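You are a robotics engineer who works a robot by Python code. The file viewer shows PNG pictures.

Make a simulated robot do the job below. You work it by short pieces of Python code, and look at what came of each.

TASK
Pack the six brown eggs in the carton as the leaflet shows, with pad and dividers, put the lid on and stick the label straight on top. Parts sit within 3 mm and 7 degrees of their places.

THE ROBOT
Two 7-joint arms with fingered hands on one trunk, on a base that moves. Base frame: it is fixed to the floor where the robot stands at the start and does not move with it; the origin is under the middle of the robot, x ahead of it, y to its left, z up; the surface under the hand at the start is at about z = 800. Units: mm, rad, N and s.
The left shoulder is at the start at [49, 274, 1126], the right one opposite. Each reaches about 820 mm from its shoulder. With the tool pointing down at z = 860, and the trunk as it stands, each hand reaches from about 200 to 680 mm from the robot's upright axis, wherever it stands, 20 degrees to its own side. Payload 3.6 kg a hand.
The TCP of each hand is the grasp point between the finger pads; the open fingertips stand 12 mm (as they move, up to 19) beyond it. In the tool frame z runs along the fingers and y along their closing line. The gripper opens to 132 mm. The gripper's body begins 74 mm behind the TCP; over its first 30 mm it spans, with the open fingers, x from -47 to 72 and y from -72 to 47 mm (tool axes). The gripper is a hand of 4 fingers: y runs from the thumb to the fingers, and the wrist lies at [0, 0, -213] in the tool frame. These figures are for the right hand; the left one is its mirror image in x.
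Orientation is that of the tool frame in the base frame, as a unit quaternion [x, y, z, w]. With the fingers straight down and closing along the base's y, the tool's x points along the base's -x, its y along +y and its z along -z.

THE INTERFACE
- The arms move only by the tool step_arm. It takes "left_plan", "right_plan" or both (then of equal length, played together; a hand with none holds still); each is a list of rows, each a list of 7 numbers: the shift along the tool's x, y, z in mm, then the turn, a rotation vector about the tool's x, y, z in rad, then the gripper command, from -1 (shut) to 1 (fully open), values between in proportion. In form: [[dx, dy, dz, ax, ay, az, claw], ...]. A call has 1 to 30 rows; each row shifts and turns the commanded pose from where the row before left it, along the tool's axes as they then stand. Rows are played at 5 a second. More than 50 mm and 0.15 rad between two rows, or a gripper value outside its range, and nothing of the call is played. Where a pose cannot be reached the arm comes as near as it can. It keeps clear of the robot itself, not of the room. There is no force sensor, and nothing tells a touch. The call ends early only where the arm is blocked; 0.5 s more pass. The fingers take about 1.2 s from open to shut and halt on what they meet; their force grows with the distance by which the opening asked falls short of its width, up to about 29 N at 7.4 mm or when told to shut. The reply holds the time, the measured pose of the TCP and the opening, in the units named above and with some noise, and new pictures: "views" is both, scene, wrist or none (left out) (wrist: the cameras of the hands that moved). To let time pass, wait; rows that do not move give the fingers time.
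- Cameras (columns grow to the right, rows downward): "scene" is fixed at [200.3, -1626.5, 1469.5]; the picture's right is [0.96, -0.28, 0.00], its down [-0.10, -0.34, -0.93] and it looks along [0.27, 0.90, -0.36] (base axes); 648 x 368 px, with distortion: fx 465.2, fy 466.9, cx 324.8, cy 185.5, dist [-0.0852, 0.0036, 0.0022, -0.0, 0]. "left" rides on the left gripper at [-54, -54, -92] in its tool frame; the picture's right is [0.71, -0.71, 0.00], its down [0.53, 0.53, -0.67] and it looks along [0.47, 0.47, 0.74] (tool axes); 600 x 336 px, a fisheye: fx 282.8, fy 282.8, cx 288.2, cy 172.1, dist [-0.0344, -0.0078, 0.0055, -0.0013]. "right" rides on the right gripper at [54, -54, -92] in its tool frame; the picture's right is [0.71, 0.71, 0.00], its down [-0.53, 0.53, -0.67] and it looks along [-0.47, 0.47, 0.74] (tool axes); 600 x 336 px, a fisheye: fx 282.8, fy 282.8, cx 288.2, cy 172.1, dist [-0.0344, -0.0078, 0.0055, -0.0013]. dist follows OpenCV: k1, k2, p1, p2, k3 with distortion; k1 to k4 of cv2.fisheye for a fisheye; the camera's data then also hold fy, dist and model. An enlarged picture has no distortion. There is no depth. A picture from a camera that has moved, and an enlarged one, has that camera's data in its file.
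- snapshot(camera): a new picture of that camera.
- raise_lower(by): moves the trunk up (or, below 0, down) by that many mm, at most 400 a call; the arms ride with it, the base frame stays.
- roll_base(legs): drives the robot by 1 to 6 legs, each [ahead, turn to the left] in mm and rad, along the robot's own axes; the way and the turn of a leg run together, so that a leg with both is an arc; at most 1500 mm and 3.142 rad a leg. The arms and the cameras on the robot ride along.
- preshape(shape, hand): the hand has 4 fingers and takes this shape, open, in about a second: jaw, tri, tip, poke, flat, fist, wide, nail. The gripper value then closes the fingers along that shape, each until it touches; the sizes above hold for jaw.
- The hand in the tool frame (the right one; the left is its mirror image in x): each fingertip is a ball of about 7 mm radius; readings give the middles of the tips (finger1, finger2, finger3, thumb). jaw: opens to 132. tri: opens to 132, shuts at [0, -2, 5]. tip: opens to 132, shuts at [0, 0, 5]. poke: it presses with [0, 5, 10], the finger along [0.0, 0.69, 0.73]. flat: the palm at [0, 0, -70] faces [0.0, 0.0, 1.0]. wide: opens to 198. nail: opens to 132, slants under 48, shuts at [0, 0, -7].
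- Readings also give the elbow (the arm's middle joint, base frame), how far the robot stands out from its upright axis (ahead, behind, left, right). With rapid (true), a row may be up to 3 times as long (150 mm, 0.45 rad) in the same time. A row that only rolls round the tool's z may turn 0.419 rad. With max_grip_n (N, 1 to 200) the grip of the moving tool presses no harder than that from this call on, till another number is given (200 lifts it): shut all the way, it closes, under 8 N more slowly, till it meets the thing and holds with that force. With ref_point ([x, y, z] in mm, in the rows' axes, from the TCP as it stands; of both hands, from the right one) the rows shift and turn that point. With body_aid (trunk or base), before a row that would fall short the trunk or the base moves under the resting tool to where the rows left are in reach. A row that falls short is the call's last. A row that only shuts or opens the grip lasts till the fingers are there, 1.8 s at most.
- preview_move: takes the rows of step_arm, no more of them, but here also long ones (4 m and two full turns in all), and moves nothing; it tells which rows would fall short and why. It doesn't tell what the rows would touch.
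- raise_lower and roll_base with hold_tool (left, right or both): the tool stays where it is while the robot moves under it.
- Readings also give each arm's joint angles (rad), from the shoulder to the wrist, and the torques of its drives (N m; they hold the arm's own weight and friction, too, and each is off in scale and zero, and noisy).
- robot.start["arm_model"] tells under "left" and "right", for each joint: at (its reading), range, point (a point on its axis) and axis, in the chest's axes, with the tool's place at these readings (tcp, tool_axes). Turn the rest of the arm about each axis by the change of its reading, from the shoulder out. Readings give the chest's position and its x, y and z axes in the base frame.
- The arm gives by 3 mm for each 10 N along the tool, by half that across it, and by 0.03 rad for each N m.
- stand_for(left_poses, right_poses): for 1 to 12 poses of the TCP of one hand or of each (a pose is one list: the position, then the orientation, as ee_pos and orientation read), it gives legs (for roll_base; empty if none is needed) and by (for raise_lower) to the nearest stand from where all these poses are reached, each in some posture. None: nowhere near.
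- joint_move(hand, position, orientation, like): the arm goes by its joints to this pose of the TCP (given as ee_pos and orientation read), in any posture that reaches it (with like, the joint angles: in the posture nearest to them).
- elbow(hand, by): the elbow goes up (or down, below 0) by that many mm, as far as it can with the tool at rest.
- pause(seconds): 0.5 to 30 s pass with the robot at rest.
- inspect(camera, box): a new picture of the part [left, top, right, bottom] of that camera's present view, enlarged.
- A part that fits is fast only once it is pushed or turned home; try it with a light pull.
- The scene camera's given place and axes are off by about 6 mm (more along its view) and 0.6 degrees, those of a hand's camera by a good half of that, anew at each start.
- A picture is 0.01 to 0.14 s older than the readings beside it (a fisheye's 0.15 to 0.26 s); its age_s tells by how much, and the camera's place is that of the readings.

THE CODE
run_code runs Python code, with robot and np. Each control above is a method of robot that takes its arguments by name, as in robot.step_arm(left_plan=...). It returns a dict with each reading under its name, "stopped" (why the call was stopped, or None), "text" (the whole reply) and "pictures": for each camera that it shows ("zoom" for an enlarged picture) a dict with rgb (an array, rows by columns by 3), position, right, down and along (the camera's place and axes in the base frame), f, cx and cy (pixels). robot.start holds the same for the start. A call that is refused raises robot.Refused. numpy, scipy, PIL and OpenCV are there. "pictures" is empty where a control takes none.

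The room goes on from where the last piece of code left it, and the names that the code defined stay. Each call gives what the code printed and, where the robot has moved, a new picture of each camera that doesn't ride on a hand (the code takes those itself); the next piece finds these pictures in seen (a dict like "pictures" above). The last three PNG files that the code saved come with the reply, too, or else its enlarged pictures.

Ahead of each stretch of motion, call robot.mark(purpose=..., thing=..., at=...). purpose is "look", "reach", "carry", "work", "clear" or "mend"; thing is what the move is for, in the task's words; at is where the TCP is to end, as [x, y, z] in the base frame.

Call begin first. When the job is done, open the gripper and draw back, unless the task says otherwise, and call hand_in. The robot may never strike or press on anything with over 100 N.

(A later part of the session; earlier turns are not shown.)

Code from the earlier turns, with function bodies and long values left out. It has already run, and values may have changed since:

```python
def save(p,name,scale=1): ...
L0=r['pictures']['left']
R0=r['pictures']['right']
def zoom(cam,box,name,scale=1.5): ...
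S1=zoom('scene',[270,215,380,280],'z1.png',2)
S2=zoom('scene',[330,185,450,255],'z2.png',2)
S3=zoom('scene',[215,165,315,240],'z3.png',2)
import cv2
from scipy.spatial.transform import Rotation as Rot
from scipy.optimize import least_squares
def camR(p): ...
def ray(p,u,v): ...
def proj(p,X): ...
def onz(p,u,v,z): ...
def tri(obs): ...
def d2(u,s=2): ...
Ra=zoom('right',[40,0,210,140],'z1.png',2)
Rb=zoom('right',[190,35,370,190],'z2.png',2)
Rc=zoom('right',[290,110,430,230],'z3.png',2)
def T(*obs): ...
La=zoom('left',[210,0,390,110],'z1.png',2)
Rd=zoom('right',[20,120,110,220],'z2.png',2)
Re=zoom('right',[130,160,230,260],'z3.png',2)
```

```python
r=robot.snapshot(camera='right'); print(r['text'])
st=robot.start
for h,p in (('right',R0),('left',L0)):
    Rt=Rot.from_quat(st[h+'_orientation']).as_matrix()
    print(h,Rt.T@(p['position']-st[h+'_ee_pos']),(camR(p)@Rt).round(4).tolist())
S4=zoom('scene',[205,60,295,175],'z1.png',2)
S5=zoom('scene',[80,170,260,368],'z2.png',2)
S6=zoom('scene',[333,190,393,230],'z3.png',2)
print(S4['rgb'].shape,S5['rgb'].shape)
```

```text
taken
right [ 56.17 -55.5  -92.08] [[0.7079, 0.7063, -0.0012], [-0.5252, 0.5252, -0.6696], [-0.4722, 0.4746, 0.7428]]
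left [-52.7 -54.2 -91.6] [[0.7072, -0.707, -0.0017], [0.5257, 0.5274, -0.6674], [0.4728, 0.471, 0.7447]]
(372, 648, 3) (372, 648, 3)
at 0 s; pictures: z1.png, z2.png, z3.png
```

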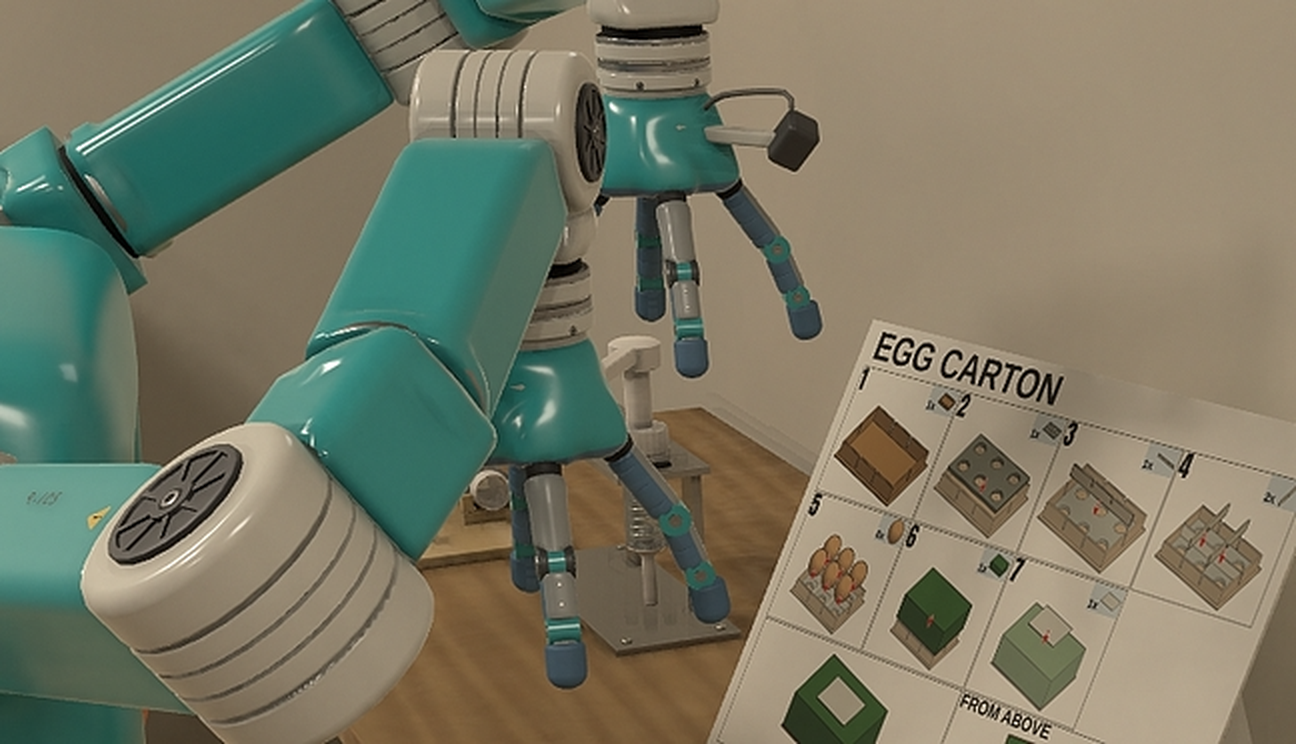

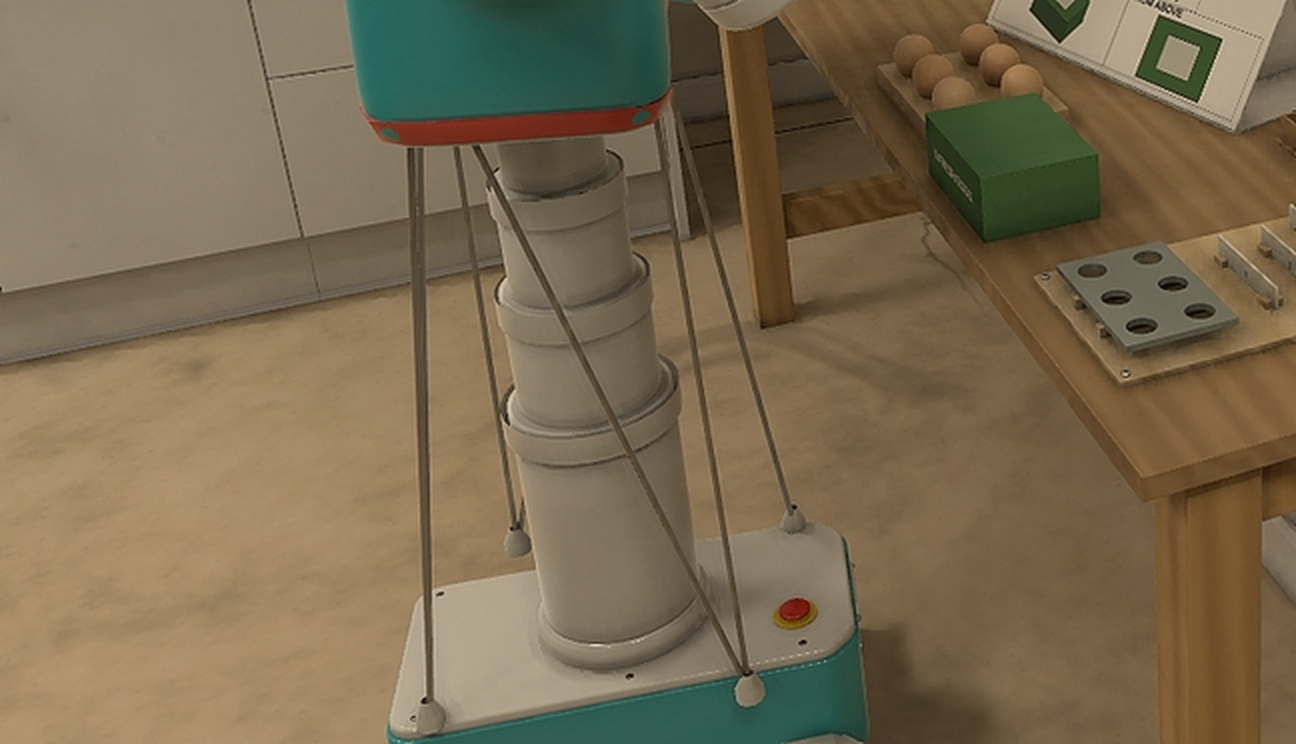

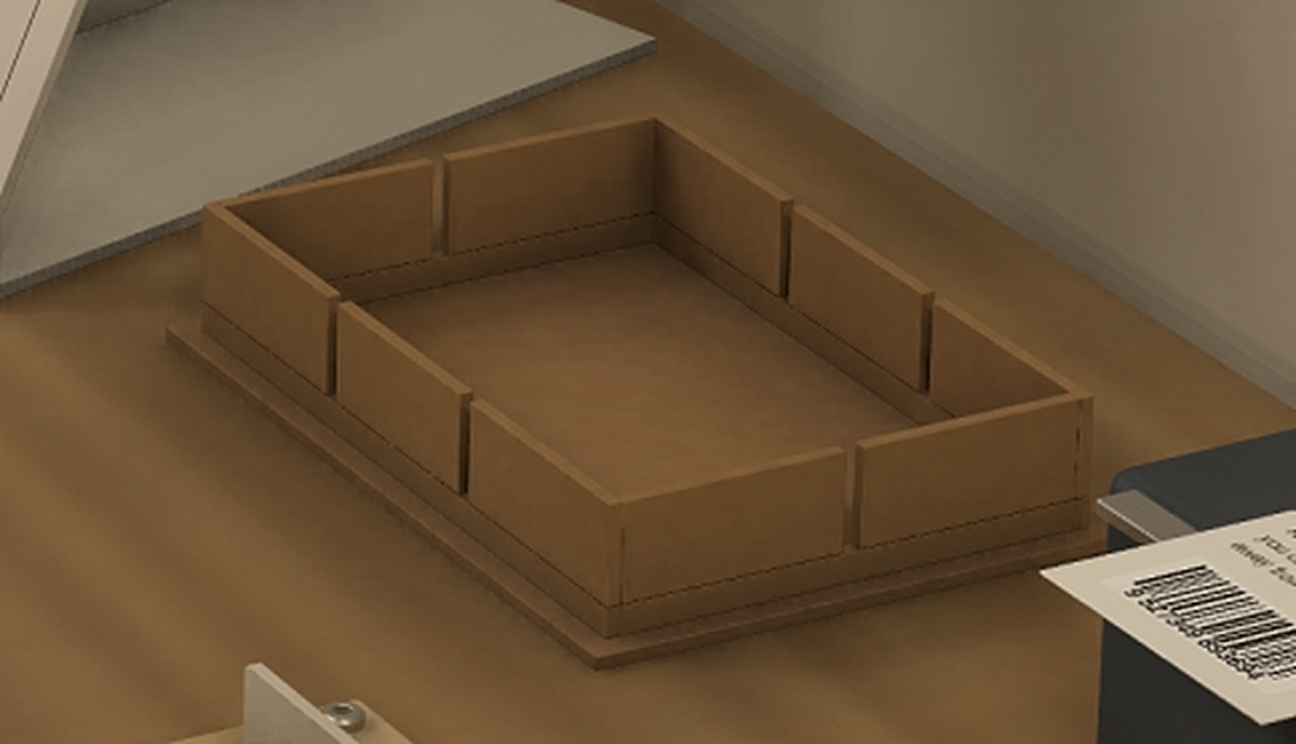

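```python
for p in (S1,S2,S3,S4,S5,S6): p['cam']='scene'; p['grp']='s'
for p in (Ra,Rb,Rc,Rd,Re,R0): p['cam']='right'; p['grp']='r0'
for p in (La,L0): p['cam']='left'; p['grp']='l0'
CAL={'scene':np.zeros(6),'right':np.zeros(6),'left':np.zeros(6)}
GRP={}
def corr(p,cal=None,g=None):
    if cal is None: cal=CAL[p['cam']]
    if g is None: g=GRP.get(p['grp'],np.zeros(6))
    R=camR(p); q=dict(p)
    q['position']=p['position']+R.T@cal[:3]+g[:3]
    R2=(Rot.from_rotvec(g[3:]/1000).as_matrix()@R.T@Rot.from_rotvec(cal[3:]/1000).as_matrix()).T
    q['right'],q['down'],q['along']=R2
    return q
OBS={}
def add(n,*obs):
    OBS.setdefault(n,[]).extend([(p,d2(u),d2(v)) for p,u,v in obs])
add('lidb0',(S3,581,705),(Rb,437,225)); add('lidb3',(S3,431,520),(Rb,997,617))
add('lidt0',(S3,568,530),(Rb,405,338)); add('lidt1',(S3,889,464),(Rb,158,751)); add('lidt2',(S3,715,297),(Rb,742,1053)); add('lidt3',(S3,416,353),(Rb,1041,759))
add('scr0',(S1,323,648),(Ra,620,657)); add('scr3',(S1,70,346),(Ra,1016,919))
add('pad0',(S1,326,570),(Ra,631,698)); add('pad1',(S1,678,478),(Ra,633,911)); add('pad3',(S1,105,314),(Ra,980,922))
add('d1a',(S1,798,385),(Ra,675,1014)); add('d2a',(S1,938,349),(Rd,805,119)); add('d3a',(S1,1125,356),(Rd,681,192))
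add('lab0',(S2,708,465),(Rd,362,483)); add('lab1',(S2,947,404),(Rd,408,684)); add('lab2',(S2,815,321),(Rd,692,769)); add('lab3',(S2,581,378),(Rd,684,590))
add('tscrA',(Rc,327,589),(La,828,66)); add('tscrB',(Rc,896,912),(La,351,803),(S3,463,196))
add('tray0',(Rc,532,351),(La,1086,263)); add('tray3',(S3,288,222),(La,542,958)); add('tray1',(Rc,103,752),(S3,807,341))
add('fl3',(S6,166,328),(Re,934,499))
def tipw(r,h,i): return np.array(r[h+'_ee_pos'])+Rot.from_quat(r[h+'_orientation']).apply(r[h+'_fingertips'][i])
KN=[(S4,d2(566),d2(671),tipw(st,'right',3)),(S4,d2(713),d2(606),tipw(st,'right',2)),(S4,d2(692),d2(363),tipw(st,'left',3)),(S4,d2(807),d2(325),tipw(st,'left',0))]
PTS={}
def BA(extra=None,verbose=True):
    names=list(OBS); grps=sorted({p['grp'] for n in names for p,_,_ in OBS[n] if p['cam']!='scene'}); cams=['scene','right','left']
    x0=np.r_[np.concatenate([CAL[c] for c in cams]),np.concatenate([GRP.get(g,np.zeros(6)) for g in grps]),np.concatenate([PTS[n] if n in PTS else tri(OBS[n])[0] for n in names])]
    def un(x):
        c={k:x[6*i:6*i+6] for i,k in enumerate(cams)}; g={k:x[18+6*i:24+6*i] for i,k in enumerate(grps)}; o=18+6*len(grps)
        return c,g,{n:x[o+3*i:o+3*i+3] for i,n in enumerate(names)}
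    def f(x):
        c,g,P=un(x); res=[]; cache={}
        def C(p):
            if id(p) not in cache: cache[id(p)]=corr(p,c[p['cam']],g.get(p['grp'],np.zeros(6)))
            return cache[id(p)]
        for n in names:
            for p,u,v in OBS[n]: res+=list((proj(C(p),P[n])[0]-[u,v])/0.8)
        for p,u,v,X in KN: res+=list((proj(C(p),X)[0]-[u,v])/1.5)
        res+=list(c['scene']/[5,5,8,7,7,7])+list(c['right']/[2.5,2.5,3,4,4,4])+list(c['left']/[2.5,2.5,3,4,4,4])
        for k in grps: res+=list(g[k]/[.4,.4,.4,1.2,1.2,1.2])
        if extra: res+=list(extra(P))
        return np.array(res)
    s=least_squares(f,x0,loss='soft_l1'); c,g,P=un(s.x); CAL.update(c); GRP.update(g); PTS.update(P)
    if verbose:
        print(c); print(g)
        for n in names: print(n,P[n],[round(float(np.linalg.norm(proj(corr(p),P[n])[0]-[u,v])),1) for p,u,v in OBS[n]])
        print([proj(corr(p),X)[0]-[u,v] for p,u,v,X in KN])
def ex0(P):
    r=[]
    for grp in (['lidt0','lidt1','lidt2','lidt3'],['lidb0','lidb3'],['scr0','scr3'],['pad0','pad1','pad3'],['d1a','d2a','d3a'],['tscrA','tscrB'],['tray0','tray1','tray3']):
        r+=[(P[n][2]-P[grp[0]][2])/0.3 for n in grp[1:]]
    r+=list((P['lidt0']-P['lidb0'])[:2]/0.3)+list((P['lidt3']-P['lidb3'])[:2]/0.3)
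    r+=[(P['fl3'][2]-3-P['lidb0'][2])/0.7]
    return r
BA(ex0)
```

```text
{'scene': array([-1.3 , -1.08,  1.79, -7.99,  1.57,  4.93]), 'right': array([ -0.85,  -2.51,   1.92, -10.43,   4.48,   0.23]), 'left': array([-0.79, -0.56, -0.22,  0.42, -0.2 , -1.31])}
{'l0': array([ 0.02,  0.  , -0.01,  0.04, -0.09,  0.07]), 'r0': array([ 0.  , -0.02, -0.05,  0.41, -0.09,  0.17])}
lidb0 [ 368.23 -330.61  799.7 ] [1.6, 0.3]
lidb3 [ 341.25 -176.8   799.65] [0.9, 0.4]
lidt0 [ 368.16 -330.56  861.34] [0.4, 0.1]
lidt1 [ 473.33 -312.48  861.39] [0.3, 0.2]
lidt2 [ 446.44 -158.14  861.36] [0.5, 0.4]
lidt3 [ 341.17 -176.85  861.29] [0.5, 0.2]
scr0 [ 432.25 -578.63  808.36] [0.4, 0.5]
scr3 [ 403.85 -417.15  808.31] [0.3, 0.7]
pad0 [ 436.49 -565.8   821.45] [0.3, 0.2]
pad1 [ 527.5  -549.94  821.53] [0.2, 0.3]
pad3 [ 411.68 -427.32  821.47] [0.1, 0.1]
d1a [ 567.06 -522.19  825.89] [0.1, 0.3]
d2a [ 606.48 -515.24  826.01] [0.5, 0.7]
d3a [ 649.54 -531.99  825.75] [0.5, 0.7]
lab0 [ 731.78 -547.    875.76] [0.3, 0.3]
lab1 [ 810.13 -532.42  875.97] [0.5, 0.5]
lab2 [ 798.96 -473.39  876.04] [0.1, 0.1]
lab3 [ 720.5  -487.81  875.62] [0.4, 0.3]
tscrA [ 419.12 -113.21  821.44] [0.4, 0.3]
tscrB [387.71  68.06 821.44] [0.3, 0.3, 0.7]
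tray0 [ 353.54 -132.66  820.4 ] [0.3, 0.2]
tray3 [319.43  63.92 820.41] [0.1, 0.1]
tray1 [ 486.7  -109.71  820.34] [0.2, 0.5]
fl3 [ 669.6  -201.01  802.27] [0.3, 0.5]
[array([ 2.1 , -0.25]), array([-1.94,  0.87]), array([ 0.51, -0.47]), array([-0.29,  0.76])]
at 0 s; pictures: none, as the robot has not moved
```

```python
TH=np.radians(9.95); EX=np.array([np.cos(TH),np.sin(TH),0]); EY=np.array([-np.sin(TH),np.cos(TH),0]); EZ=np.array([0,0,1.]); RT=np.c_[EX,EY,EZ]
def tf(X): return np.array(X)@RT     # base->table axes
def ft(X): return np.array(X,float)@RT.T
def Z(p,u,v,z): return onz(corr(p),d2(u),d2(v),z)
def hgt(p,u,v,X):
    o,d=ray(corr(p),d2(u),d2(v)); t=((X-o)[:2]@d[:2])/(d[:2]@d[:2]); return o+t*d
for n in PTS: print(n,tf(PTS[n]))
b=Z(S6,607,637,802.5); print('carton corner bottom',tf(b),'top',tf(hgt(S6,611,505,b)),'line',tf(hgt(S6,608,606,b)))
zt=hgt(S6,611,505,b)[2]
for u,v in [(611,505),(1092,398),(655,117),(203,207),(843,448),(860,445),(466,395),(476,404),(332,296),(341,304)]: print(tf(Z(S6,u,v,zt)))
print('flange',tf(Z(S6,596,658,802.5)),tf(Z(S6,166,328,802.5)))
print('holes',[tf(Z(S1,u,v,821.5)) for u,v in [(373,503),(323,503),(423,503),(293,414),(217,330),(555,456),(471,370),(391,288)]])
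print('pad thick',hgt(S1,327,587,PTS['pad0']),'pad2',tf(Z(S1,437,237,821.5)))
print('rails',tf(Z(S1,245,543,806)),tf(Z(S1,170,455,806)))
print('div',[tf(Z(S1,u,v,825.9)) for u,v in [(618,220),(798,385),(753,188),(938,349),(842,123),(1125,356),(927,197),(1020,272)]])
print('div bottom',hgt(S1,797,451,PTS['d1a']),hgt(S1,937,415,PTS['d2a']))
print('table corner',tf(Z(Ra,190,224,799.7)),'edge',tf(Z(Rb,1100,590,799.7)))
print('leaflet',tf(Z(S2,361,76,803)),tf(Z(Re,1120,484,803)))
# eggs
eg=[[(Rc,557,579),(La,895,321),(S3,495,312)],[(Rc,777,712),(La,696,594),(S3,439,254)],[(La,533,816),(S3,387,198)],[(Rc,323,778),(S3,681,280)],[(Rc,538,889),(La,444,393),(S3,620,222)],[(La,294,652),(S3,564,168)]]
for e in eg:
    X,res=tri([(corr(p),d2(u),d2(v)) for p,u,v in e]); print('egg',tf(X),res)
print('egg dia',109*np.linalg.norm(X-S3['position'])/S3['f']/2)
print('disp',[tf(Z(S2,u,v,799.7)) for u,v in [(612,548),(858,724),(1166,638)]], hgt(S2,1187,408,Z(S2,1166,638,799.7)))
print('bar',tf(Z(S2,826,480,875)),tf(Z(S2,847,474,875)))
print('leaf top',tf(tri([(corr(S4),d2(873),d2(319)),(corr(L0),d2(52),d2(362))])[0]))
```

```text
lidb0 [ 305.56 -389.26  799.7 ]
lidb3 [ 305.57 -233.11  799.65]
lidt0 [ 305.5  -389.21  861.34]
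lidt1 [ 412.22 -389.57  861.39]
lidt2 [ 412.4  -232.9   861.36]
lidt3 [ 305.48 -233.14  861.29]
scr0 [ 325.77 -644.61  808.36]
scr3 [ 325.7  -480.66  808.31]
pad0 [ 332.16 -632.71  821.45]
pad1 [ 424.54 -632.82  821.53]
pad3 [ 331.65 -492.03  821.47]
d1a [ 468.3  -612.32  825.89]
d2a [ 508.33 -612.28  826.01]
d3a [ 547.84 -636.22  825.75]
lab0 [ 626.26 -665.22  875.76]
lab1 [ 705.95 -664.4   875.97]
lab2 [ 705.15 -604.32  876.04]
lab3 [ 625.37 -604.97  875.62]
tscrA [ 393.25 -183.93  821.44]
tscrB [393.64   0.04 821.44]
tray0 [ 325.3  -191.75  820.4 ]
tray3 [325.67   7.76 820.41]
tray1 [ 460.43 -192.15  820.34]
fl3 [ 624.79 -313.69  802.27]
carton corner bottom [ 630.86 -466.15  802.5 ] top [ 630.93 -466.2   827.93] line [ 630.89 -466.17  808.5 ]
[ 630.93 -466.2   827.93]
[ 730.19 -466.81  827.93]
[ 728.36 -319.37  827.93]
[ 630.18 -318.29  827.93]
[ 679.35 -464.57  827.93]
[ 682.69 -464.87  827.93]
[ 631.56 -414.73  827.93]
[ 631.21 -418.9   827.93]
[ 631.58 -365.53  827.93]
[ 631.28 -369.45  827.93]
flange [ 624.91 -472.41  802.5 ] [ 624.73 -314.04  802.5 ]
holes [array([ 354.3 , -609.92,  821.5 ]), array([ 343.65, -604.48,  821.5 ]), array([ 364.95, -615.37,  821.5 ]), array([ 354.2 , -561.53,  821.5 ]), array([ 353.98, -512.9 ,  821.5 ]), array([ 402.8 , -609.56,  821.5 ]), array([ 402.71, -561.29,  821.5 ]), array([ 402.64, -512.4 ,  821.5 ])]
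pad thick [ 436.62 -565.83  816.71] pad2 [ 425.04 -491.95  821.5 ]
rails [ 329.54 -588.71  806.  ] [ 329.26 -540.97  806.  ]
div [array([ 467.99, -512.62,  825.9 ]), array([ 468.24, -612.34,  825.9 ]), array([ 508.2 , -512.43,  825.9 ]), array([ 508.18, -612.05,  825.9 ]), array([ 547.97, -488.98,  825.9 ]), array([ 547.97, -636.47,  825.9 ]), array([ 546.82, -538.1 ,  825.9 ]), array([ 547.29, -585.92,  825.9 ])]
div bottom [ 566.89 -522.13  807.28] [ 606.29 -515.17  807.19]
table corner [ 288.81 -756.58  799.7 ] edge [ 286.01 -217.62  799.7 ]
leaflet [ 781.05 -232.46  803.  ] [ 597.59 -284.77  803.  ]
egg [ 355.33 -160.28  839.02] [0.7, 0.8, 0.6]
egg [355.33 -94.97 838.27] [0.3, 0.8, 0.5]
egg [355.56 -30.02 837.88] [0.7, 0.7]
egg [ 424.98 -160.31  838.76] [0.2, 0.2]
egg [425.48 -94.91 838.16] [0.4, 0.8, 0.6]
egg [425.75 -29.93 837.93] [0.5, 0.5]
egg dia 42.55603276856122
disp [array([ 661.  , -573.29,  799.7 ]), array([ 662.95, -689.94,  799.7 ]), array([ 769.14, -689.74,  799.7 ])] [ 876.49 -546.3   871.38]
bar [ 649.74 -685.87  875.  ] [ 656.83 -685.53  875.  ]
leaf top [ 618.61  142.21 1069.37]
at 0 s; pictures: none, as the robot has not moved
```

```python
SC=robot.start['pictures']['scene']; SC['cam']='scene'; SC['grp']='s'
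S7=zoom('scene',[290,110,470,275],'z1.png',2); S7['cam']='scene'; S7['grp']='s'
Rf=zoom('right',[330,0,560,120],'z2.png',2); Rf['cam']='right'; Rf['grp']='r0'
def Rdown(psi):  # psi deg, in table axes
    return Rot.from_rotvec([0,0,TH+np.radians(psi)])*Rot.from_quat([0,1,0,0])
def pose(a,b,z,R): return list(ft([a,b,z]))+list(R.as_quat())
def Rhor(yaw,pitch):  # tool z along yaw (table axes), pitched down; thumb up
    z=np.array([np.cos(np.radians(yaw))*np.cos(np.radians(pitch)),np.sin(np.radians(yaw))*np.cos(np.radians(pitch)),-np.sin(np.radians(pitch))])
    y=-EZ-(-EZ@z)*z; y/=np.linalg.norm(y); x=np.cross(y,z)
    return Rot.from_matrix(RT@np.c_[x,y,z])
P=[pose(378,-562,830,Rdown(45)),pose(680,-392,815,Rdown(45)),pose(548,-562,830,Rdown(90)),pose(680,-392,830,Rdown(90)),pose(680,-368,830,Rdown(0)),pose(355,-30,850,Rdown(45)),pose(425,-30,850,Rdown(45)),pose(704,-344,840,Rdown(45)),pose(359,-311,850,Rdown(0)),pose(636,-635,876,Rhor(0,8)),pose(680,-425,880,Rhor(90,20))]
for Q in (P,P[:9]):
    r=robot.stand_for(right_poses=Q); print(r['text'])
```

```text
legs: [[0.0, -1.107], [167.7, 0.0], [0.0, 1.63]]
by: -200.0
legs: [[0.0, -0.321], [237.2, 0.0], [0.0, 0.845]]
by: 200.0
at 0 s; pictures: scene, z1.png, z2.png
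```

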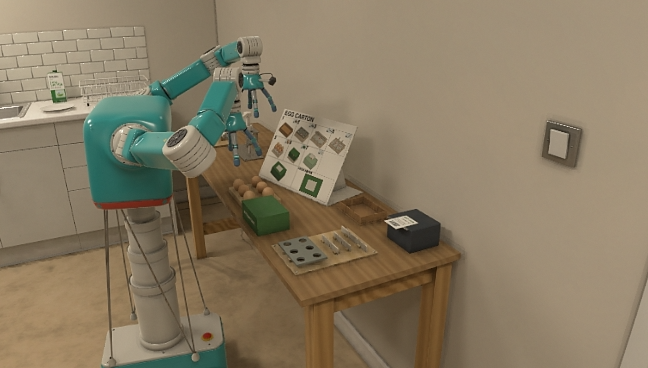

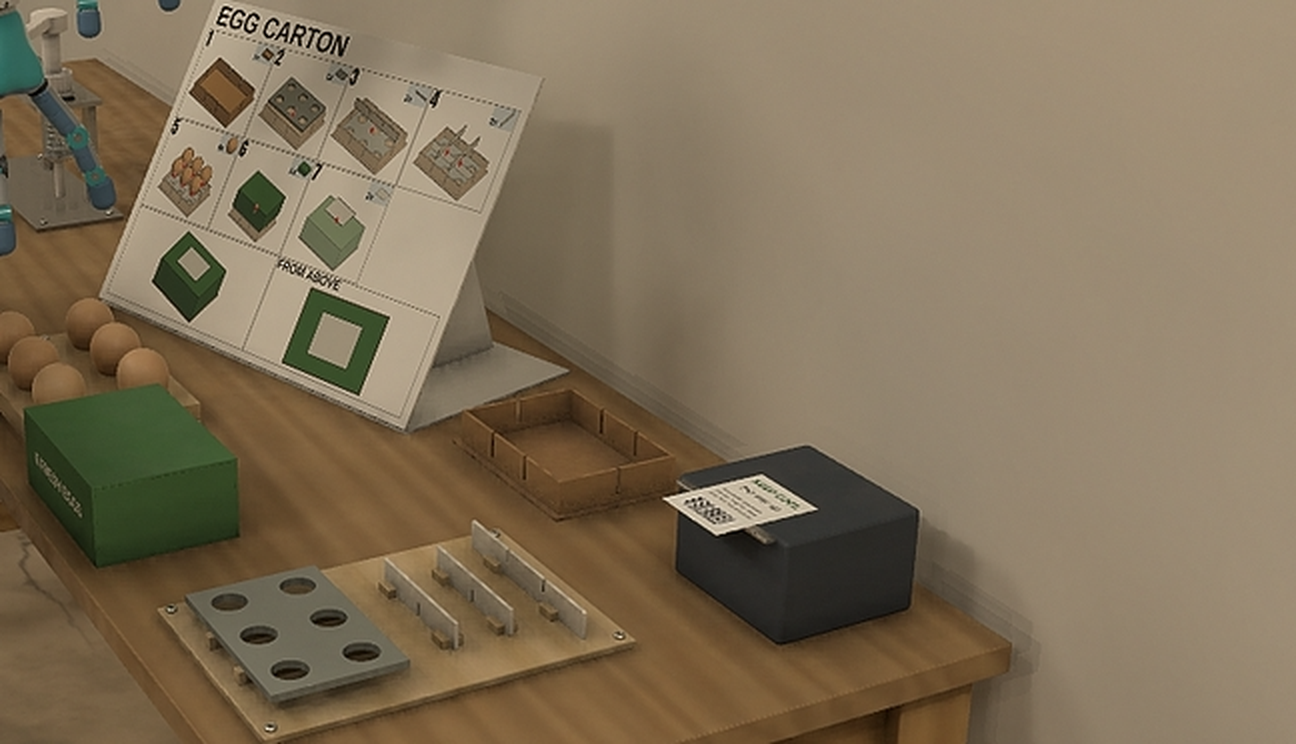

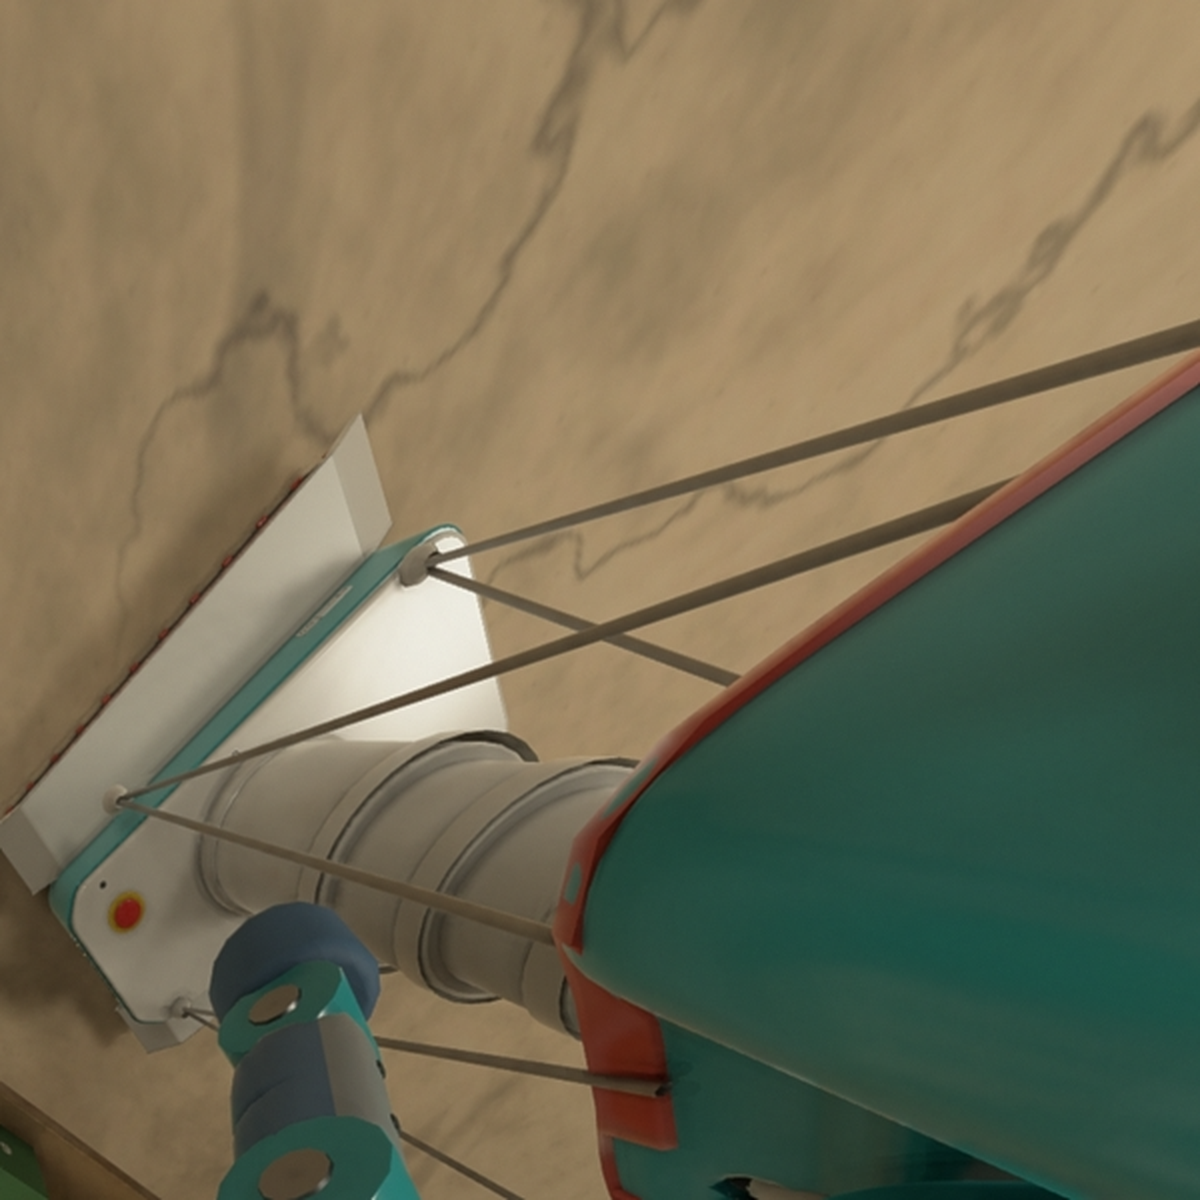

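```python
print('table far corner',tf(Z(S7,1012,645,799.7)),'leaf BR',tf(Z(S7,405,428,802)),'BL',tf(Z(S7,100,295,802)),'foot',tf(Z(S7,569,369,802)))
BR=Z(S7,405,428,802); BL=Z(S7,100,295,802); e=(BL-BR)/np.linalg.norm(BL-BR)
def onplane(p,u,v,X0,n):
    o,d=ray(corr(p),d2(u),d2(v)); return o+d*((X0-o)@n)/(d@n)
print('TR',tf(onplane(S7,543,78,BR,e)),'TL',tf(onplane(S4,873,319,BL,e)))
def TC(*obs): return tri([(corr(p),d2(u),d2(v)) for p,u,v in obs])
print('anchors',TC((S5,745,677),(Rf,120,798)),TC((S5,791,510),(Rf,185,1008)),TC((S5,430,702),(Rf,432,566)))
print('front cable top',TC((S5,659,120),(Rf,665,1088)))
AM=robot.start['arm_model']
def fk(h,q):
    m=AM[h]; R=np.eye(3); t=np.zeros(3); pts=[]; axs=[]
    for i in range(7):
        p=R@np.array(m['point'][i])+t; a=R@np.array(m['axis'][i]); pts.append(p); axs.append(a)
        Ri=Rot.from_rotvec(a/np.linalg.norm(a)*(q[i]-m['at'][i])).as_matrix(); R=Ri@R; t=Ri@(t-p)+p
    return R@np.array(m['tcp'])+t, R@np.array(m['tool_axes']).T, np.array(pts), np.array(axs)
def chest(a,b,hd,dz=0):
    Rb_=Rot.from_rotvec([0,0,TH+np.radians(hd)]).as_matrix()
    return ft([a,b,0])+Rb_@np.array([12,0,1098+dz]), Rb_@np.array(st['chest axes']).T
def ik(h,X,R,ch,q0,w=0.3):
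    c,Rc_=ch; Xc=Rc_.T@(np.array(X)-c); Rt=Rc_.T@R.as_matrix(); rg=np.array(AM[h]['range']); mid=rg.mean(1); hw=(rg[:,1]-rg[:,0])/2
    q=np.clip(np.array(q0,float),rg[:,0]+.02,rg[:,1]-.02)
    for it in range(120):
        p,Rq,pts,axs=fk(h,q); e=np.r_[(Xc-p)/300,Rot.from_matrix(Rt@Rq.T).as_rotvec()]
        J=np.vstack([np.cross(axs,p-pts).T/300,axs.T]); Ji=J.T@np.linalg.inv(J@J.T+1e-3*np.eye(6))
        u=(q-mid)/hw; g=-np.sign(u)*np.abs(u)**5
        dq=Ji@e+(np.eye(7)-np.linalg.pinv(J)@J)@g*(w if it<100 else 0)
        n=np.abs(dq).max(); dq*=min(1,0.25/max(n,1e-9)); q=np.clip(q+dq,rg[:,0]+.01,rg[:,1]-.01)
    p,Rq,pts,axs=fk(h,q); err=np.linalg.norm(Xc-p)+300*np.linalg.norm(Rot.from_matrix(Rt@Rq.T).as_rotvec())
    return q,err,tf(Rc_@pts[3]+c)
q0=st['right_joint angles']
KP={'pad':(378,-562,825,Rdown(0)),'padup':(378,-562,900,Rdown(0)),'cart':(680,-392,808,Rdown(0)),'cartup':(704,-416,900,Rdown(0)),'egg':(355,-30,845,Rdown(0)),'eggn':(355,-160,910,Rdown(0)),'lid':(359,-311,850,Rdown(0)),'lidup':(359,-311,930,Rdown(0)),'lidc':(680,-392,930,Rdown(0)),'lab':(636,-635,876,Rhor(0,8)),'labp':(680,-425,880,Rhor(90,20))}
for stand in [(110,-170,0,0),(100,-170,15,0),(100,-170,15,60)]:
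    print(stand); ch=chest(*stand)
    for k,(a,b,z,R) in KP.items():
        q,err,el=ik('right',ft([a,b,z]),R,ch,q0); print(' ',k,q,round(err,1),el)
```

```text
table far corner [ 795.57 -757.76  799.7 ] leaf BR [ 602.78 -273.91  802.  ] BL [488.54 134.01 802.  ] foot [ 783.9  -226.06  802.  ]
TR [ 747.54 -233.36 1061.86] TL [ 632.13  174.23 1062.52]
anchors (array([ 119.69, -168.15,  265.02]), [0.2, 0.2]) (array([179.41,  93.61, 271.64]), [0.6, 0.6]) (array([-184.85, -107.15,  261.4 ]), [1.8, 1.8])
front cable top (array([ 85.01,   0.02, 832.03]), [23.9, 23.9])
(110, -170, 0, 0)
  pad [ 0.17  1.66 -0.42  2.43 -1.74  1.31  2.48] 0.0 [ 185.14 -762.56 1117.96]
  padup [-0.07  2.09 -0.07  2.44 -1.35  1.06  2.37] 0.0 [ 180.52 -724.75 1248.37]
  cart [ 1.49  0.73 -1.6   1.19 -1.43  1.25  2.3 ] 0.0 [ 456.4  -553.93 1108.2 ]
  cartup [ 1.66  0.78 -1.64  1.1  -1.27  1.37  2.17] 0.0 [ 453.49 -552.49 1162.41]
  egg [ 2.7  -0.27 -2.11  1.57 -0.05  0.58  2.72] 0.0 [ 278.32 -195.88 1282.53]
  eggn [ 2.85  0.08 -2.21  2.1   0.08  0.42  2.43] 0.0 [ 262.4 -271.5 1373.6]
  lid [ 0.8   0.53 -0.85  2.5  -1.96  2.    2.99] 151.8 [ 381.99 -557.76  915.17]
  lidup [ 2.85  0.41 -2.53  2.49 -0.11  0.26  2.23] 0.0 [ 275.72 -371.23 1413.63]
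  lidc [ 1.76  0.82 -1.69  1.25 -1.21  1.36  2.28] 0.0 [ 446.26 -555.51 1192.53]
  lab [ 0.09  0.2   0.5   1.94 -2.35  0.74 -0.54] 0.0 [ 180.18 -526.    796.28]
  labp [ 1.    0.86 -0.9   0.84 -0.61  1.41 -1.69] 0.0 [ 396.09 -629.45 1009.59]
(100, -170, 15, 0)
  pad [ 0.62  2.23 -1.36  2.5  -1.82  0.72  2.54] 71.1 [ 249.02 -698.15 1261.15]
  padup [ 0.86  2.48 -1.31  2.5  -1.39  0.89  2.21] 95.9 [ 176.34 -675.86 1292.8 ]
  cart [ 1.32  1.17 -1.49  1.56 -1.52  1.23  2.48] 0.0 [ 489.28 -587.91 1116.21]
  cartup [ 1.55  1.25 -1.6   1.48 -1.34  1.34  2.34] 0.0 [ 481.02 -590.79 1172.58]
  egg [ 0.75 -0.32 -0.77  1.8  -2.74  2.    2.99] 213.4 [ 344.05 -249.74  880.74]
  eggn [ 2.88  0.15 -2.36  2.29  0.31  0.32  2.33] 0.0 [ 276.09 -247.89 1387.31]
  lid [ 0.55  0.66 -0.65  2.5  -1.99  2.    2.99] 168.3 [ 414.21 -544.45  888.87]
  lidup [ 2.88  0.67 -2.56  2.5  -0.79  0.27  2.99] 179.0 [ 320.01 -403.03 1427.61]
  lidc [ 1.66  1.28 -1.64  1.6  -1.3   1.36  2.44] 0.0 [ 475.47 -589.99 1195.83]
  lab [-0.67  2.01 -0.38  2.5  -2.85  1.41  2.51] 561.5 [ 311.93 -708.64 1201.58]
  labp [ 0.5   1.18 -0.48  1.21 -0.62  1.3  -1.62] 0.0 [ 397.13 -664.24 1000.72]
(100, -170, 15, 60)
  pad [ 0.32  2.01 -1.21  2.5  -2.12  0.69  2.78] 0.1 [ 294.38 -713.32 1270.2 ]
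  padup [ 0.6   2.29 -1.3   2.5  -1.72  0.71  2.47] 81.6 [ 238.94 -690.02 1335.74]
  cart [ 1.16  1.09 -1.4   1.47 -1.63  1.19  2.46] 0.0 [ 489.95 -581.51 1129.58]
  cartup [ 1.4   1.2  -1.53  1.46 -1.43  1.26  2.35] 0.0 [ 487.44 -589.31 1196.  ]
  egg [ 0.61 -0.27 -0.84  1.72 -2.83  2.    2.99] 114.0 [ 324.21 -276.08  912.27]
  eggn [ 0.73  0.03 -0.82  2.4  -2.35  2.    2.99] 358.2 [ 398.27 -341.15  923.99]
  lid [ 0.32  0.61 -0.7   2.5  -2.34  2.    2.99] 98.9 [ 348.84 -556.71  907.53]
  lidup [ 0.7   0.78 -0.67  2.5  -1.79  2.    2.99] 176.5 [ 448.65 -556.17  995.36]
  lidc [ 1.5   1.24 -1.58  1.6  -1.4   1.28  2.46] 0.0 [ 483.7  -590.47 1219.79]
  lab [-0.65  1.02  0.05  2.25 -2.85  0.75  1.57] 437.1 [ 138.34 -718.61 1036.73]
  labp [ 0.5   1.07 -0.52  1.06 -0.66  1.33 -1.74] 0.0 [ 402.03 -645.09 1031.42]
at 0 s; pictures: none, as the robot has not moved
```

```python
import time
p,Rq,pts,axs=fk('right',[1,1,0,0.04,0,0,0]); print('max',np.linalg.norm(pts[5]-pts[0]))
KP={'pad':(378,-562,825,Rdown(45)),'padup':(378,-562,900,Rdown(45)),'cart':(680,-392,808,Rdown(45)),'cartup':(704,-440,900,Rdown(45)),'egg':(355,-30,845,Rdown(45)),'egg2':(425,-30,900,Rdown(45)),'eggn':(355,-160,900,Rdown(45)),'lid':(359,-311,850,Rdown(0)),'lidup':(359,-311,900,Rdown(0)),'lidc':(680,-392,925,Rdown(0)),'lab':(636,-620,876,Rhor(-30,8)),'labp':(665,-425,880,Rhor(60,20))}
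rg=np.array(AM['right']['range'])
def ev(stand):
    ch=chest(*stand); out=[]
    for k,(a,b,z,R) in KP.items():
        q,err,el=ik('right',ft([a,b,z]),R,ch,[1.2,0.9,-1.3,1.8,-1.5,1.2,1.5] if k[:3]!='lab' else [1,0.9,-0.8,1.5,-0.8,1,-1])
        out.append((k,q,err,el,np.minimum(q-rg[:,0],rg[:,1]-q)[:6].min()))
    return out
t=time.time()
for stand in [(120,-21,0,0),(120,-21,0,100),(120,-21,10,100),(120,-21,10,160),(120,-70,0,100),(120,-70,0,150),(120,-70,10,150),(100,-110,0,100),(130,-110,0,150)]:
    o=ev(stand); print(stand,' '.join(f"{k}:{m:.2f}{'!' if e>2 else ''}" for k,q,e,el,m in o))
print(time.time()-t)
```

```text
max 659.3580532081779
(120, -21, 0, 0) pad:0.39 padup:0.36 cart:0.74 cartup:0.59 egg:0.33 egg2:0.49 eggn:0.01! lid:0.01! lidup:0.01! lidc:0.60 lab:0.68 labp:0.97
(120, -21, 0, 100) pad:0.52 padup:0.41 cart:0.86 cartup:0.72 egg:0.42 egg2:0.55 eggn:0.03 lid:0.01 lidup:0.01! lidc:0.73 lab:0.96 labp:0.89
(120, -21, 10, 100) pad:0.45 padup:0.33 cart:0.92 cartup:0.78 egg:0.29 egg2:0.39 eggn:0.01! lid:0.01! lidup:0.01! lidc:0.77 lab:0.85 labp:0.93
(120, -21, 10, 160) pad:0.58 padup:0.43 cart:1.00 cartup:0.86 egg:0.34 egg2:0.47 eggn:0.01 lid:0.05 lidup:0.01! lidc:0.85 lab:0.98 labp:0.84
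(120, -70, 0, 100) pad:0.39 padup:0.28 cart:0.86 cartup:0.73 egg:0.47 egg2:0.65 eggn:0.15 lid:0.02 lidup:0.01! lidc:0.74 lab:0.85 labp:1.03
(120, -70, 0, 150) pad:0.50 padup:0.35 cart:0.88 cartup:0.79 egg:0.48 egg2:0.61 eggn:0.23 lid:0.14 lidup:0.02 lidc:0.79 lab:1.03 labp:0.92
(120, -70, 10, 150) pad:0.43 padup:0.26 cart:0.98 cartup:0.85 egg:0.37 egg2:0.52 eggn:0.09 lid:0.02 lidup:0.01! lidc:0.82 lab:0.92 labp:1.00
(100, -110, 0, 100) pad:0.35 padup:0.24 cart:0.84 cartup:0.71 egg:0.45 egg2:0.53 eggn:0.30 lid:0.10 lidup:0.01! lidc:0.73 lab:0.85 labp:1.10
(130, -110, 0, 150) pad:0.39 padup:0.23 cart:0.92 cartup:0.80 egg:0.39 egg2:0.48 eggn:0.31 lid:0.14 lidup:0.02 lidc:0.80 lab:0.94 labp:1.08
13.842906475067139
at 0 s; pictures: none, as the robot has not moved
```

```python
for stand in [(70,-12,0,60),(70,-12,0,120),(90,-16,-10,120),(110,-19,-10,120),(110,-19,-10,170),(70,-70,0,100),(70,-70,0,140),(100,-70,-10,140),(60,-110,0,100),(90,-110,-10,100)]:
    o=ev(stand); print(stand,' '.join(f"{k}:{m:.2f}{'!' if e>2 else ''}" for k,q,e,el,m in o))
for k,q,e,el,m in ev((70,-70,0,120)): print(k,q,el)
for k,q,e,el,m in ev((100,-17,-10,120)): print(k,q,el)
```

```text
(70, -12, 0, 60) pad:0.62 padup:0.54 cart:0.61 cartup:0.16 egg:0.49 egg2:0.64 eggn:0.12 lid:0.09 lidup:0.02 lidc:0.63 lab:1.03 labp:0.67
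(70, -12, 0, 120) pad:0.72 padup:0.60 cart:0.20! cartup:0.27! egg:0.54 egg2:0.70 eggn:0.19 lid:0.20 lidup:0.11 lidc:0.70 lab:1.23 labp:0.23!
(90, -16, -10, 120) pad:0.78 padup:0.66 cart:0.27! cartup:0.27! egg:0.58 egg2:0.63 eggn:0.29 lid:0.29 lidup:0.19 lidc:0.24 lab:1.14 labp:0.05!
(110, -19, -10, 120) pad:0.71 padup:0.59 cart:0.27! cartup:0.27! egg:0.56 egg2:0.62 eggn:0.24 lid:0.22 lidup:0.13 lidc:0.68 lab:1.23 labp:0.05!
(110, -19, -10, 170) pad:0.83 padup:0.66 cart:0.27! cartup:0.27! egg:0.54 egg2:0.58 eggn:0.33 lid:0.34 lidup:0.22 lidc:0.53 lab:1.01 labp:0.09!
(70, -70, 0, 100) pad:0.53 padup:0.42 cart:0.54 cartup:0.41 egg:0.59 egg2:0.67 eggn:0.28 lid:0.16 lidup:0.08 lidc:0.69 lab:1.02 labp:0.81
(70, -70, 0, 140) pad:0.61 padup:0.47 cart:0.21! cartup:0.21! egg:0.56 egg2:0.63 eggn:0.34 lid:0.25 lidup:0.15 lidc:0.73 lab:1.08 labp:0.57
(100, -70, -10, 140) pad:0.65 padup:0.51 cart:0.27! cartup:0.27! egg:0.40 egg2:0.45 eggn:0.40 lid:0.31 lidup:0.20 lidc:0.57 lab:1.13 labp:0.22
(60, -110, 0, 100) pad:0.47 padup:0.35 cart:0.35 cartup:0.16 egg:0.48 egg2:0.54 eggn:0.41 lid:0.22 lidup:0.15! lidc:0.68 lab:0.94 labp:0.88
(90, -110, -10, 100) pad:0.52 padup:0.40 cart:0.27! cartup:0.27! egg:0.30 egg2:0.35 eggn:0.47 lid:0.28 lidup:0.21! lidc:0.54 lab:1.00 labp:0.74
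pad [ 0.51  1.6  -1.13  1.95 -1.8   0.91  1.36] [ 174.9  -658.55 1220.32]
padup [ 0.57  1.77 -1.05  2.07 -1.64  0.99  1.31] [ 156.4  -657.41 1273.01]
cart [ 1.23  0.48 -1.43  0.42 -1.49  1.19  0.94] [ 410.89 -405.26 1126.99]
cartup [ 1.36  0.55 -1.42  0.31 -1.42  1.34  0.79] [ 422.18 -412.81 1173.61]
egg [ 1.28  0.17 -1.53  1.74 -1.98  1.42  2.64] [ 408.66 -308.99 1113.62]
egg2 [ 1.6   0.25 -1.63  1.62 -1.63  1.21  2.49] [ 431.29 -300.5  1215.94]
eggn [ 1.26  0.62 -1.47  2.21 -1.94  1.47  2.64] [ 409.23 -441.73 1151.65]
lid [ 0.48  0.92 -0.87  2.31 -2.23  1.7   2.8 ] [ 241.15 -574.68 1042.93]
lidup [ 0.65  1.02 -0.9   2.4  -2.05  1.7   2.93] [ 272.66 -586.31 1089.21]
lidc [ 1.42  0.76 -1.53  0.88 -1.4   1.3   1.95] [ 410.18 -467.61 1210.84]
lab [ 0.39  0.99 -0.85  1.42 -0.69 -0.96 -1.08] [ 216.   -593.72 1051.4 ]
labp [ 0.66  0.78 -0.52  0.74 -0.8   1.11 -1.74] [ 300.07 -538.08 1053.14]
pad [ 0.72  1.48 -1.25  1.76 -1.72  0.98  1.11] [ 144.4  -610.28 1202.07]
padup [ 0.81  1.62 -1.2   1.89 -1.6   1.09  1.1 ] [ 126.42 -612.45 1247.08]
cart [ 1.26  0.34 -1.44  0.3  -1.48  1.2   0.79] [ 389.93 -362.15 1124.93]
cartup [ 1.39  0.45 -1.43  0.3  -1.43  1.34  0.71] [ 398.12 -384.9  1174.05]
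egg [ 1.28  0.18 -1.57  1.85 -2.    1.42  2.58] [ 391.73 -311.84 1112.98]
egg2 [ 1.6   0.23 -1.63  1.72 -1.67  1.22  2.43] [ 415.8  -300.82 1214.87]
eggn [ 1.3   0.64 -1.52  2.25 -1.94  1.43  2.51] [ 371.36 -444.61 1163.36]
lid [ 0.62  0.99 -1.    2.26 -2.16  1.58  2.67] [ 205.85 -556.24 1077.7 ]
lidup [ 0.8   1.09 -1.05  2.35 -1.99  1.56  2.76] [ 227.89 -568.75 1126.72]
lidc [ 1.45  0.52 -1.5   0.57 -1.4   1.35  1.71] [ 396.62 -401.34 1196.64]
lab [ 0.56  0.9  -0.93  1.23 -0.78 -0.76 -1.03] [ 202.55 -538.75 1048.35]
labp [ 1.02  0.54 -0.82  0.1  -0.62  1.41 -1.99] [ 344.88 -440.47 1091.28]
at 0 s; pictures: none, as the robot has not moved
```

```python
LOG=[]; LAST={}
def keep(r,show=True):
    LOG.append({k:v for k,v in r.items() if k!='pictures'}); LAST.clear(); LAST.update(LOG[-1])
    if r.get('stopped'): print('STOPPED',r['stopped'])
    return r
goal=ft([95,-80,0]); d=goal[:2]-np.array(st['robot x, y, heading'][:2]); an=np.arctan2(d[1],d[0])
robot.mark(purpose='reach',thing='pad',at=[float(x) for x in ft([378.3,-586.5,820])])
r=keep(robot.raise_lower(by=110,hold_tool='both')); print(r['text'])
r=keep(robot.roll_base(legs=[[0,float(an)],[float(np.linalg.norm(d)),0],[0,float(TH-an)]])); print(r['text'])
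```

```text
t: 2.3
left_ee_pos: [418.2, -23.4, 1130.5]
left_orientation: [0.0, 1.0, 0.0, -0.001]
left_finger_gap: 132.0
left_shape: jaw
left_fingertips: [[-73.1, -0.1, 5.2], [0.5, 73.0, 5.0], [73.1, -0.2, 5.1], [0.7, -73.6, 4.1]]
left_joint angles: [1.908, 0.429, -1.36, 1.424, -1.22, 1.562, -0.187]
left_joint torques: [14.76, 5.81, 5.94, -0.91, 0.09, -0.01, 0.0]
left_elbow: [335.5, 255.8, 1336.3]
right_ee_pos: [314.6, -321.1, 1068.1]
right_orientation: [0.001, 1.0, -0.001, -0.001]
right_finger_gap: 132.2
right_shape: jaw
right_fingertips: [[71.4, 0.0, 5.0], [-0.7, 72.4, 4.8], [-71.7, -0.1, 4.8], [-0.3, -72.4, 5.0]]
right_joint angles: [0.89, 1.424, -0.557, 2.346, -1.379, 1.759, 2.707]
right_joint torques: [8.61, 7.07, 3.41, -0.79, 0.17, -0.04, -0.11]
right_elbow: [169.7, -567.2, 1224.9]
trunk travel left (down, up): [-485.0, 191.0]
robot x, y, heading: [1.1, 2.3, -0.001]
stands out: [499.0, 250.0, 344.0, 631.0]
chest position: [4.0, -0.8, 1205.8]
chest axes: [[0.9999, 0.0, -0.0139], [0.0, 1.0, 0.0001], [0.0139, -0.0001, 0.9999]]
t: 7.6
left_ee_pos: [523.8, -28.8, 1132.2]
left_orientation: [-0.088, 0.996, 0.0, 0.0]
left_finger_gap: 132.0
left_shape: jaw
left_fingertips: [[-73.1, -0.1, 5.2], [0.5, 73.0, 5.0], [73.1, -0.2, 5.1], [0.7, -73.6, 4.1]]
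left_joint angles: [1.908, 0.431, -1.358, 1.422, -1.22, 1.564, -0.188]
left_joint torques: [13.95, 5.13, 5.75, -0.44, -0.06, -0.17, 0.07]
left_elbow: [397.4, 230.9, 1337.5]
right_ee_pos: [472.9, -339.4, 1068.8]
right_orientation: [-0.086, 0.996, 0.0, 0.0]
right_finger_gap: 132.2
right_shape: jaw
right_fingertips: [[71.4, 0.0, 5.0], [-0.7, 72.4, 4.8], [-71.7, -0.1, 4.8], [-0.3, -72.4, 5.0]]
right_joint angles: [0.892, 1.424, -0.557, 2.344, -1.377, 1.761, 2.707]
right_joint torques: [8.56, 7.27, 3.17, -1.41, 0.09, 0.01, -0.1]
right_elbow: [370.4, -602.5, 1221.0]
trunk travel left (down, up): [-484.0, 192.0]
robot x, y, heading: [111.0, -75.8, 0.175]
stands out: [499.0, 256.0, 344.0, 631.0]
chest position: [110.7, -76.4, 1206.6]
chest axes: [[0.9849, 0.1725, -0.0135], [-0.1725, 0.985, 0.0], [0.0133, 0.0023, 0.9999]]
at 8 s; pictures: scene
```

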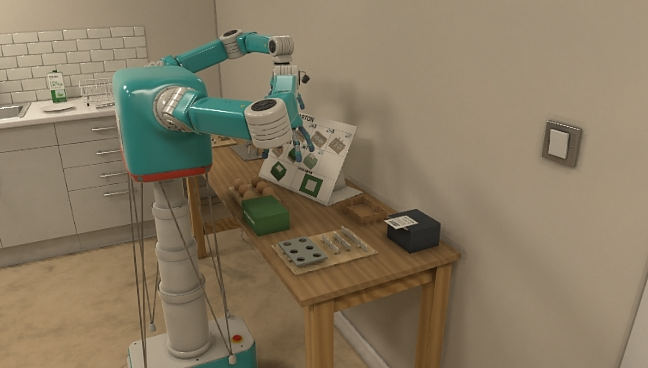

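```python
from PIL import ImageDraw
def snap(cam,grp):
    p=robot.snapshot(camera=cam)['pictures'][cam]; p['cam']=cam; p['grp']=grp if cam!='scene' else 's'; return p
def zat(p,X,half,name=None,scale=2):
    u,v=proj(corr(p),X)[0]; W,H=p['rgb'].shape[1],p['rgb'].shape[0]
    box=[int(round(max(0,u-half))),int(round(max(0,v-half))),int(round(min(W,u+half))),int(round(min(H,v+half)))]
    z=robot.inspect(camera=p['cam'],box=box)['pictures']['zoom']; z['cam']=p['cam']; z['grp']=p['grp']
    if name: save(z,name,scale)
    return z
R1=snap('right','r1'); save(R1,'r.png',2)
print(proj(corr(R1),ft([[680,-392,820],[378,-562,820],[508,-562,820],[390,-95,820]])))
R1a=zat(R1,ft([680,-392,820]),45,'z1.png')
R1b=zat(R1,ft([450,-562,820]),85,'z2.png')
```

```text
[[181.09 162.84]
 [213.45 -62.64]
 [148.68  18.02]
 [424.69 165.22]]
at 8 s; pictures: r.png, z1.png, z2.png
```

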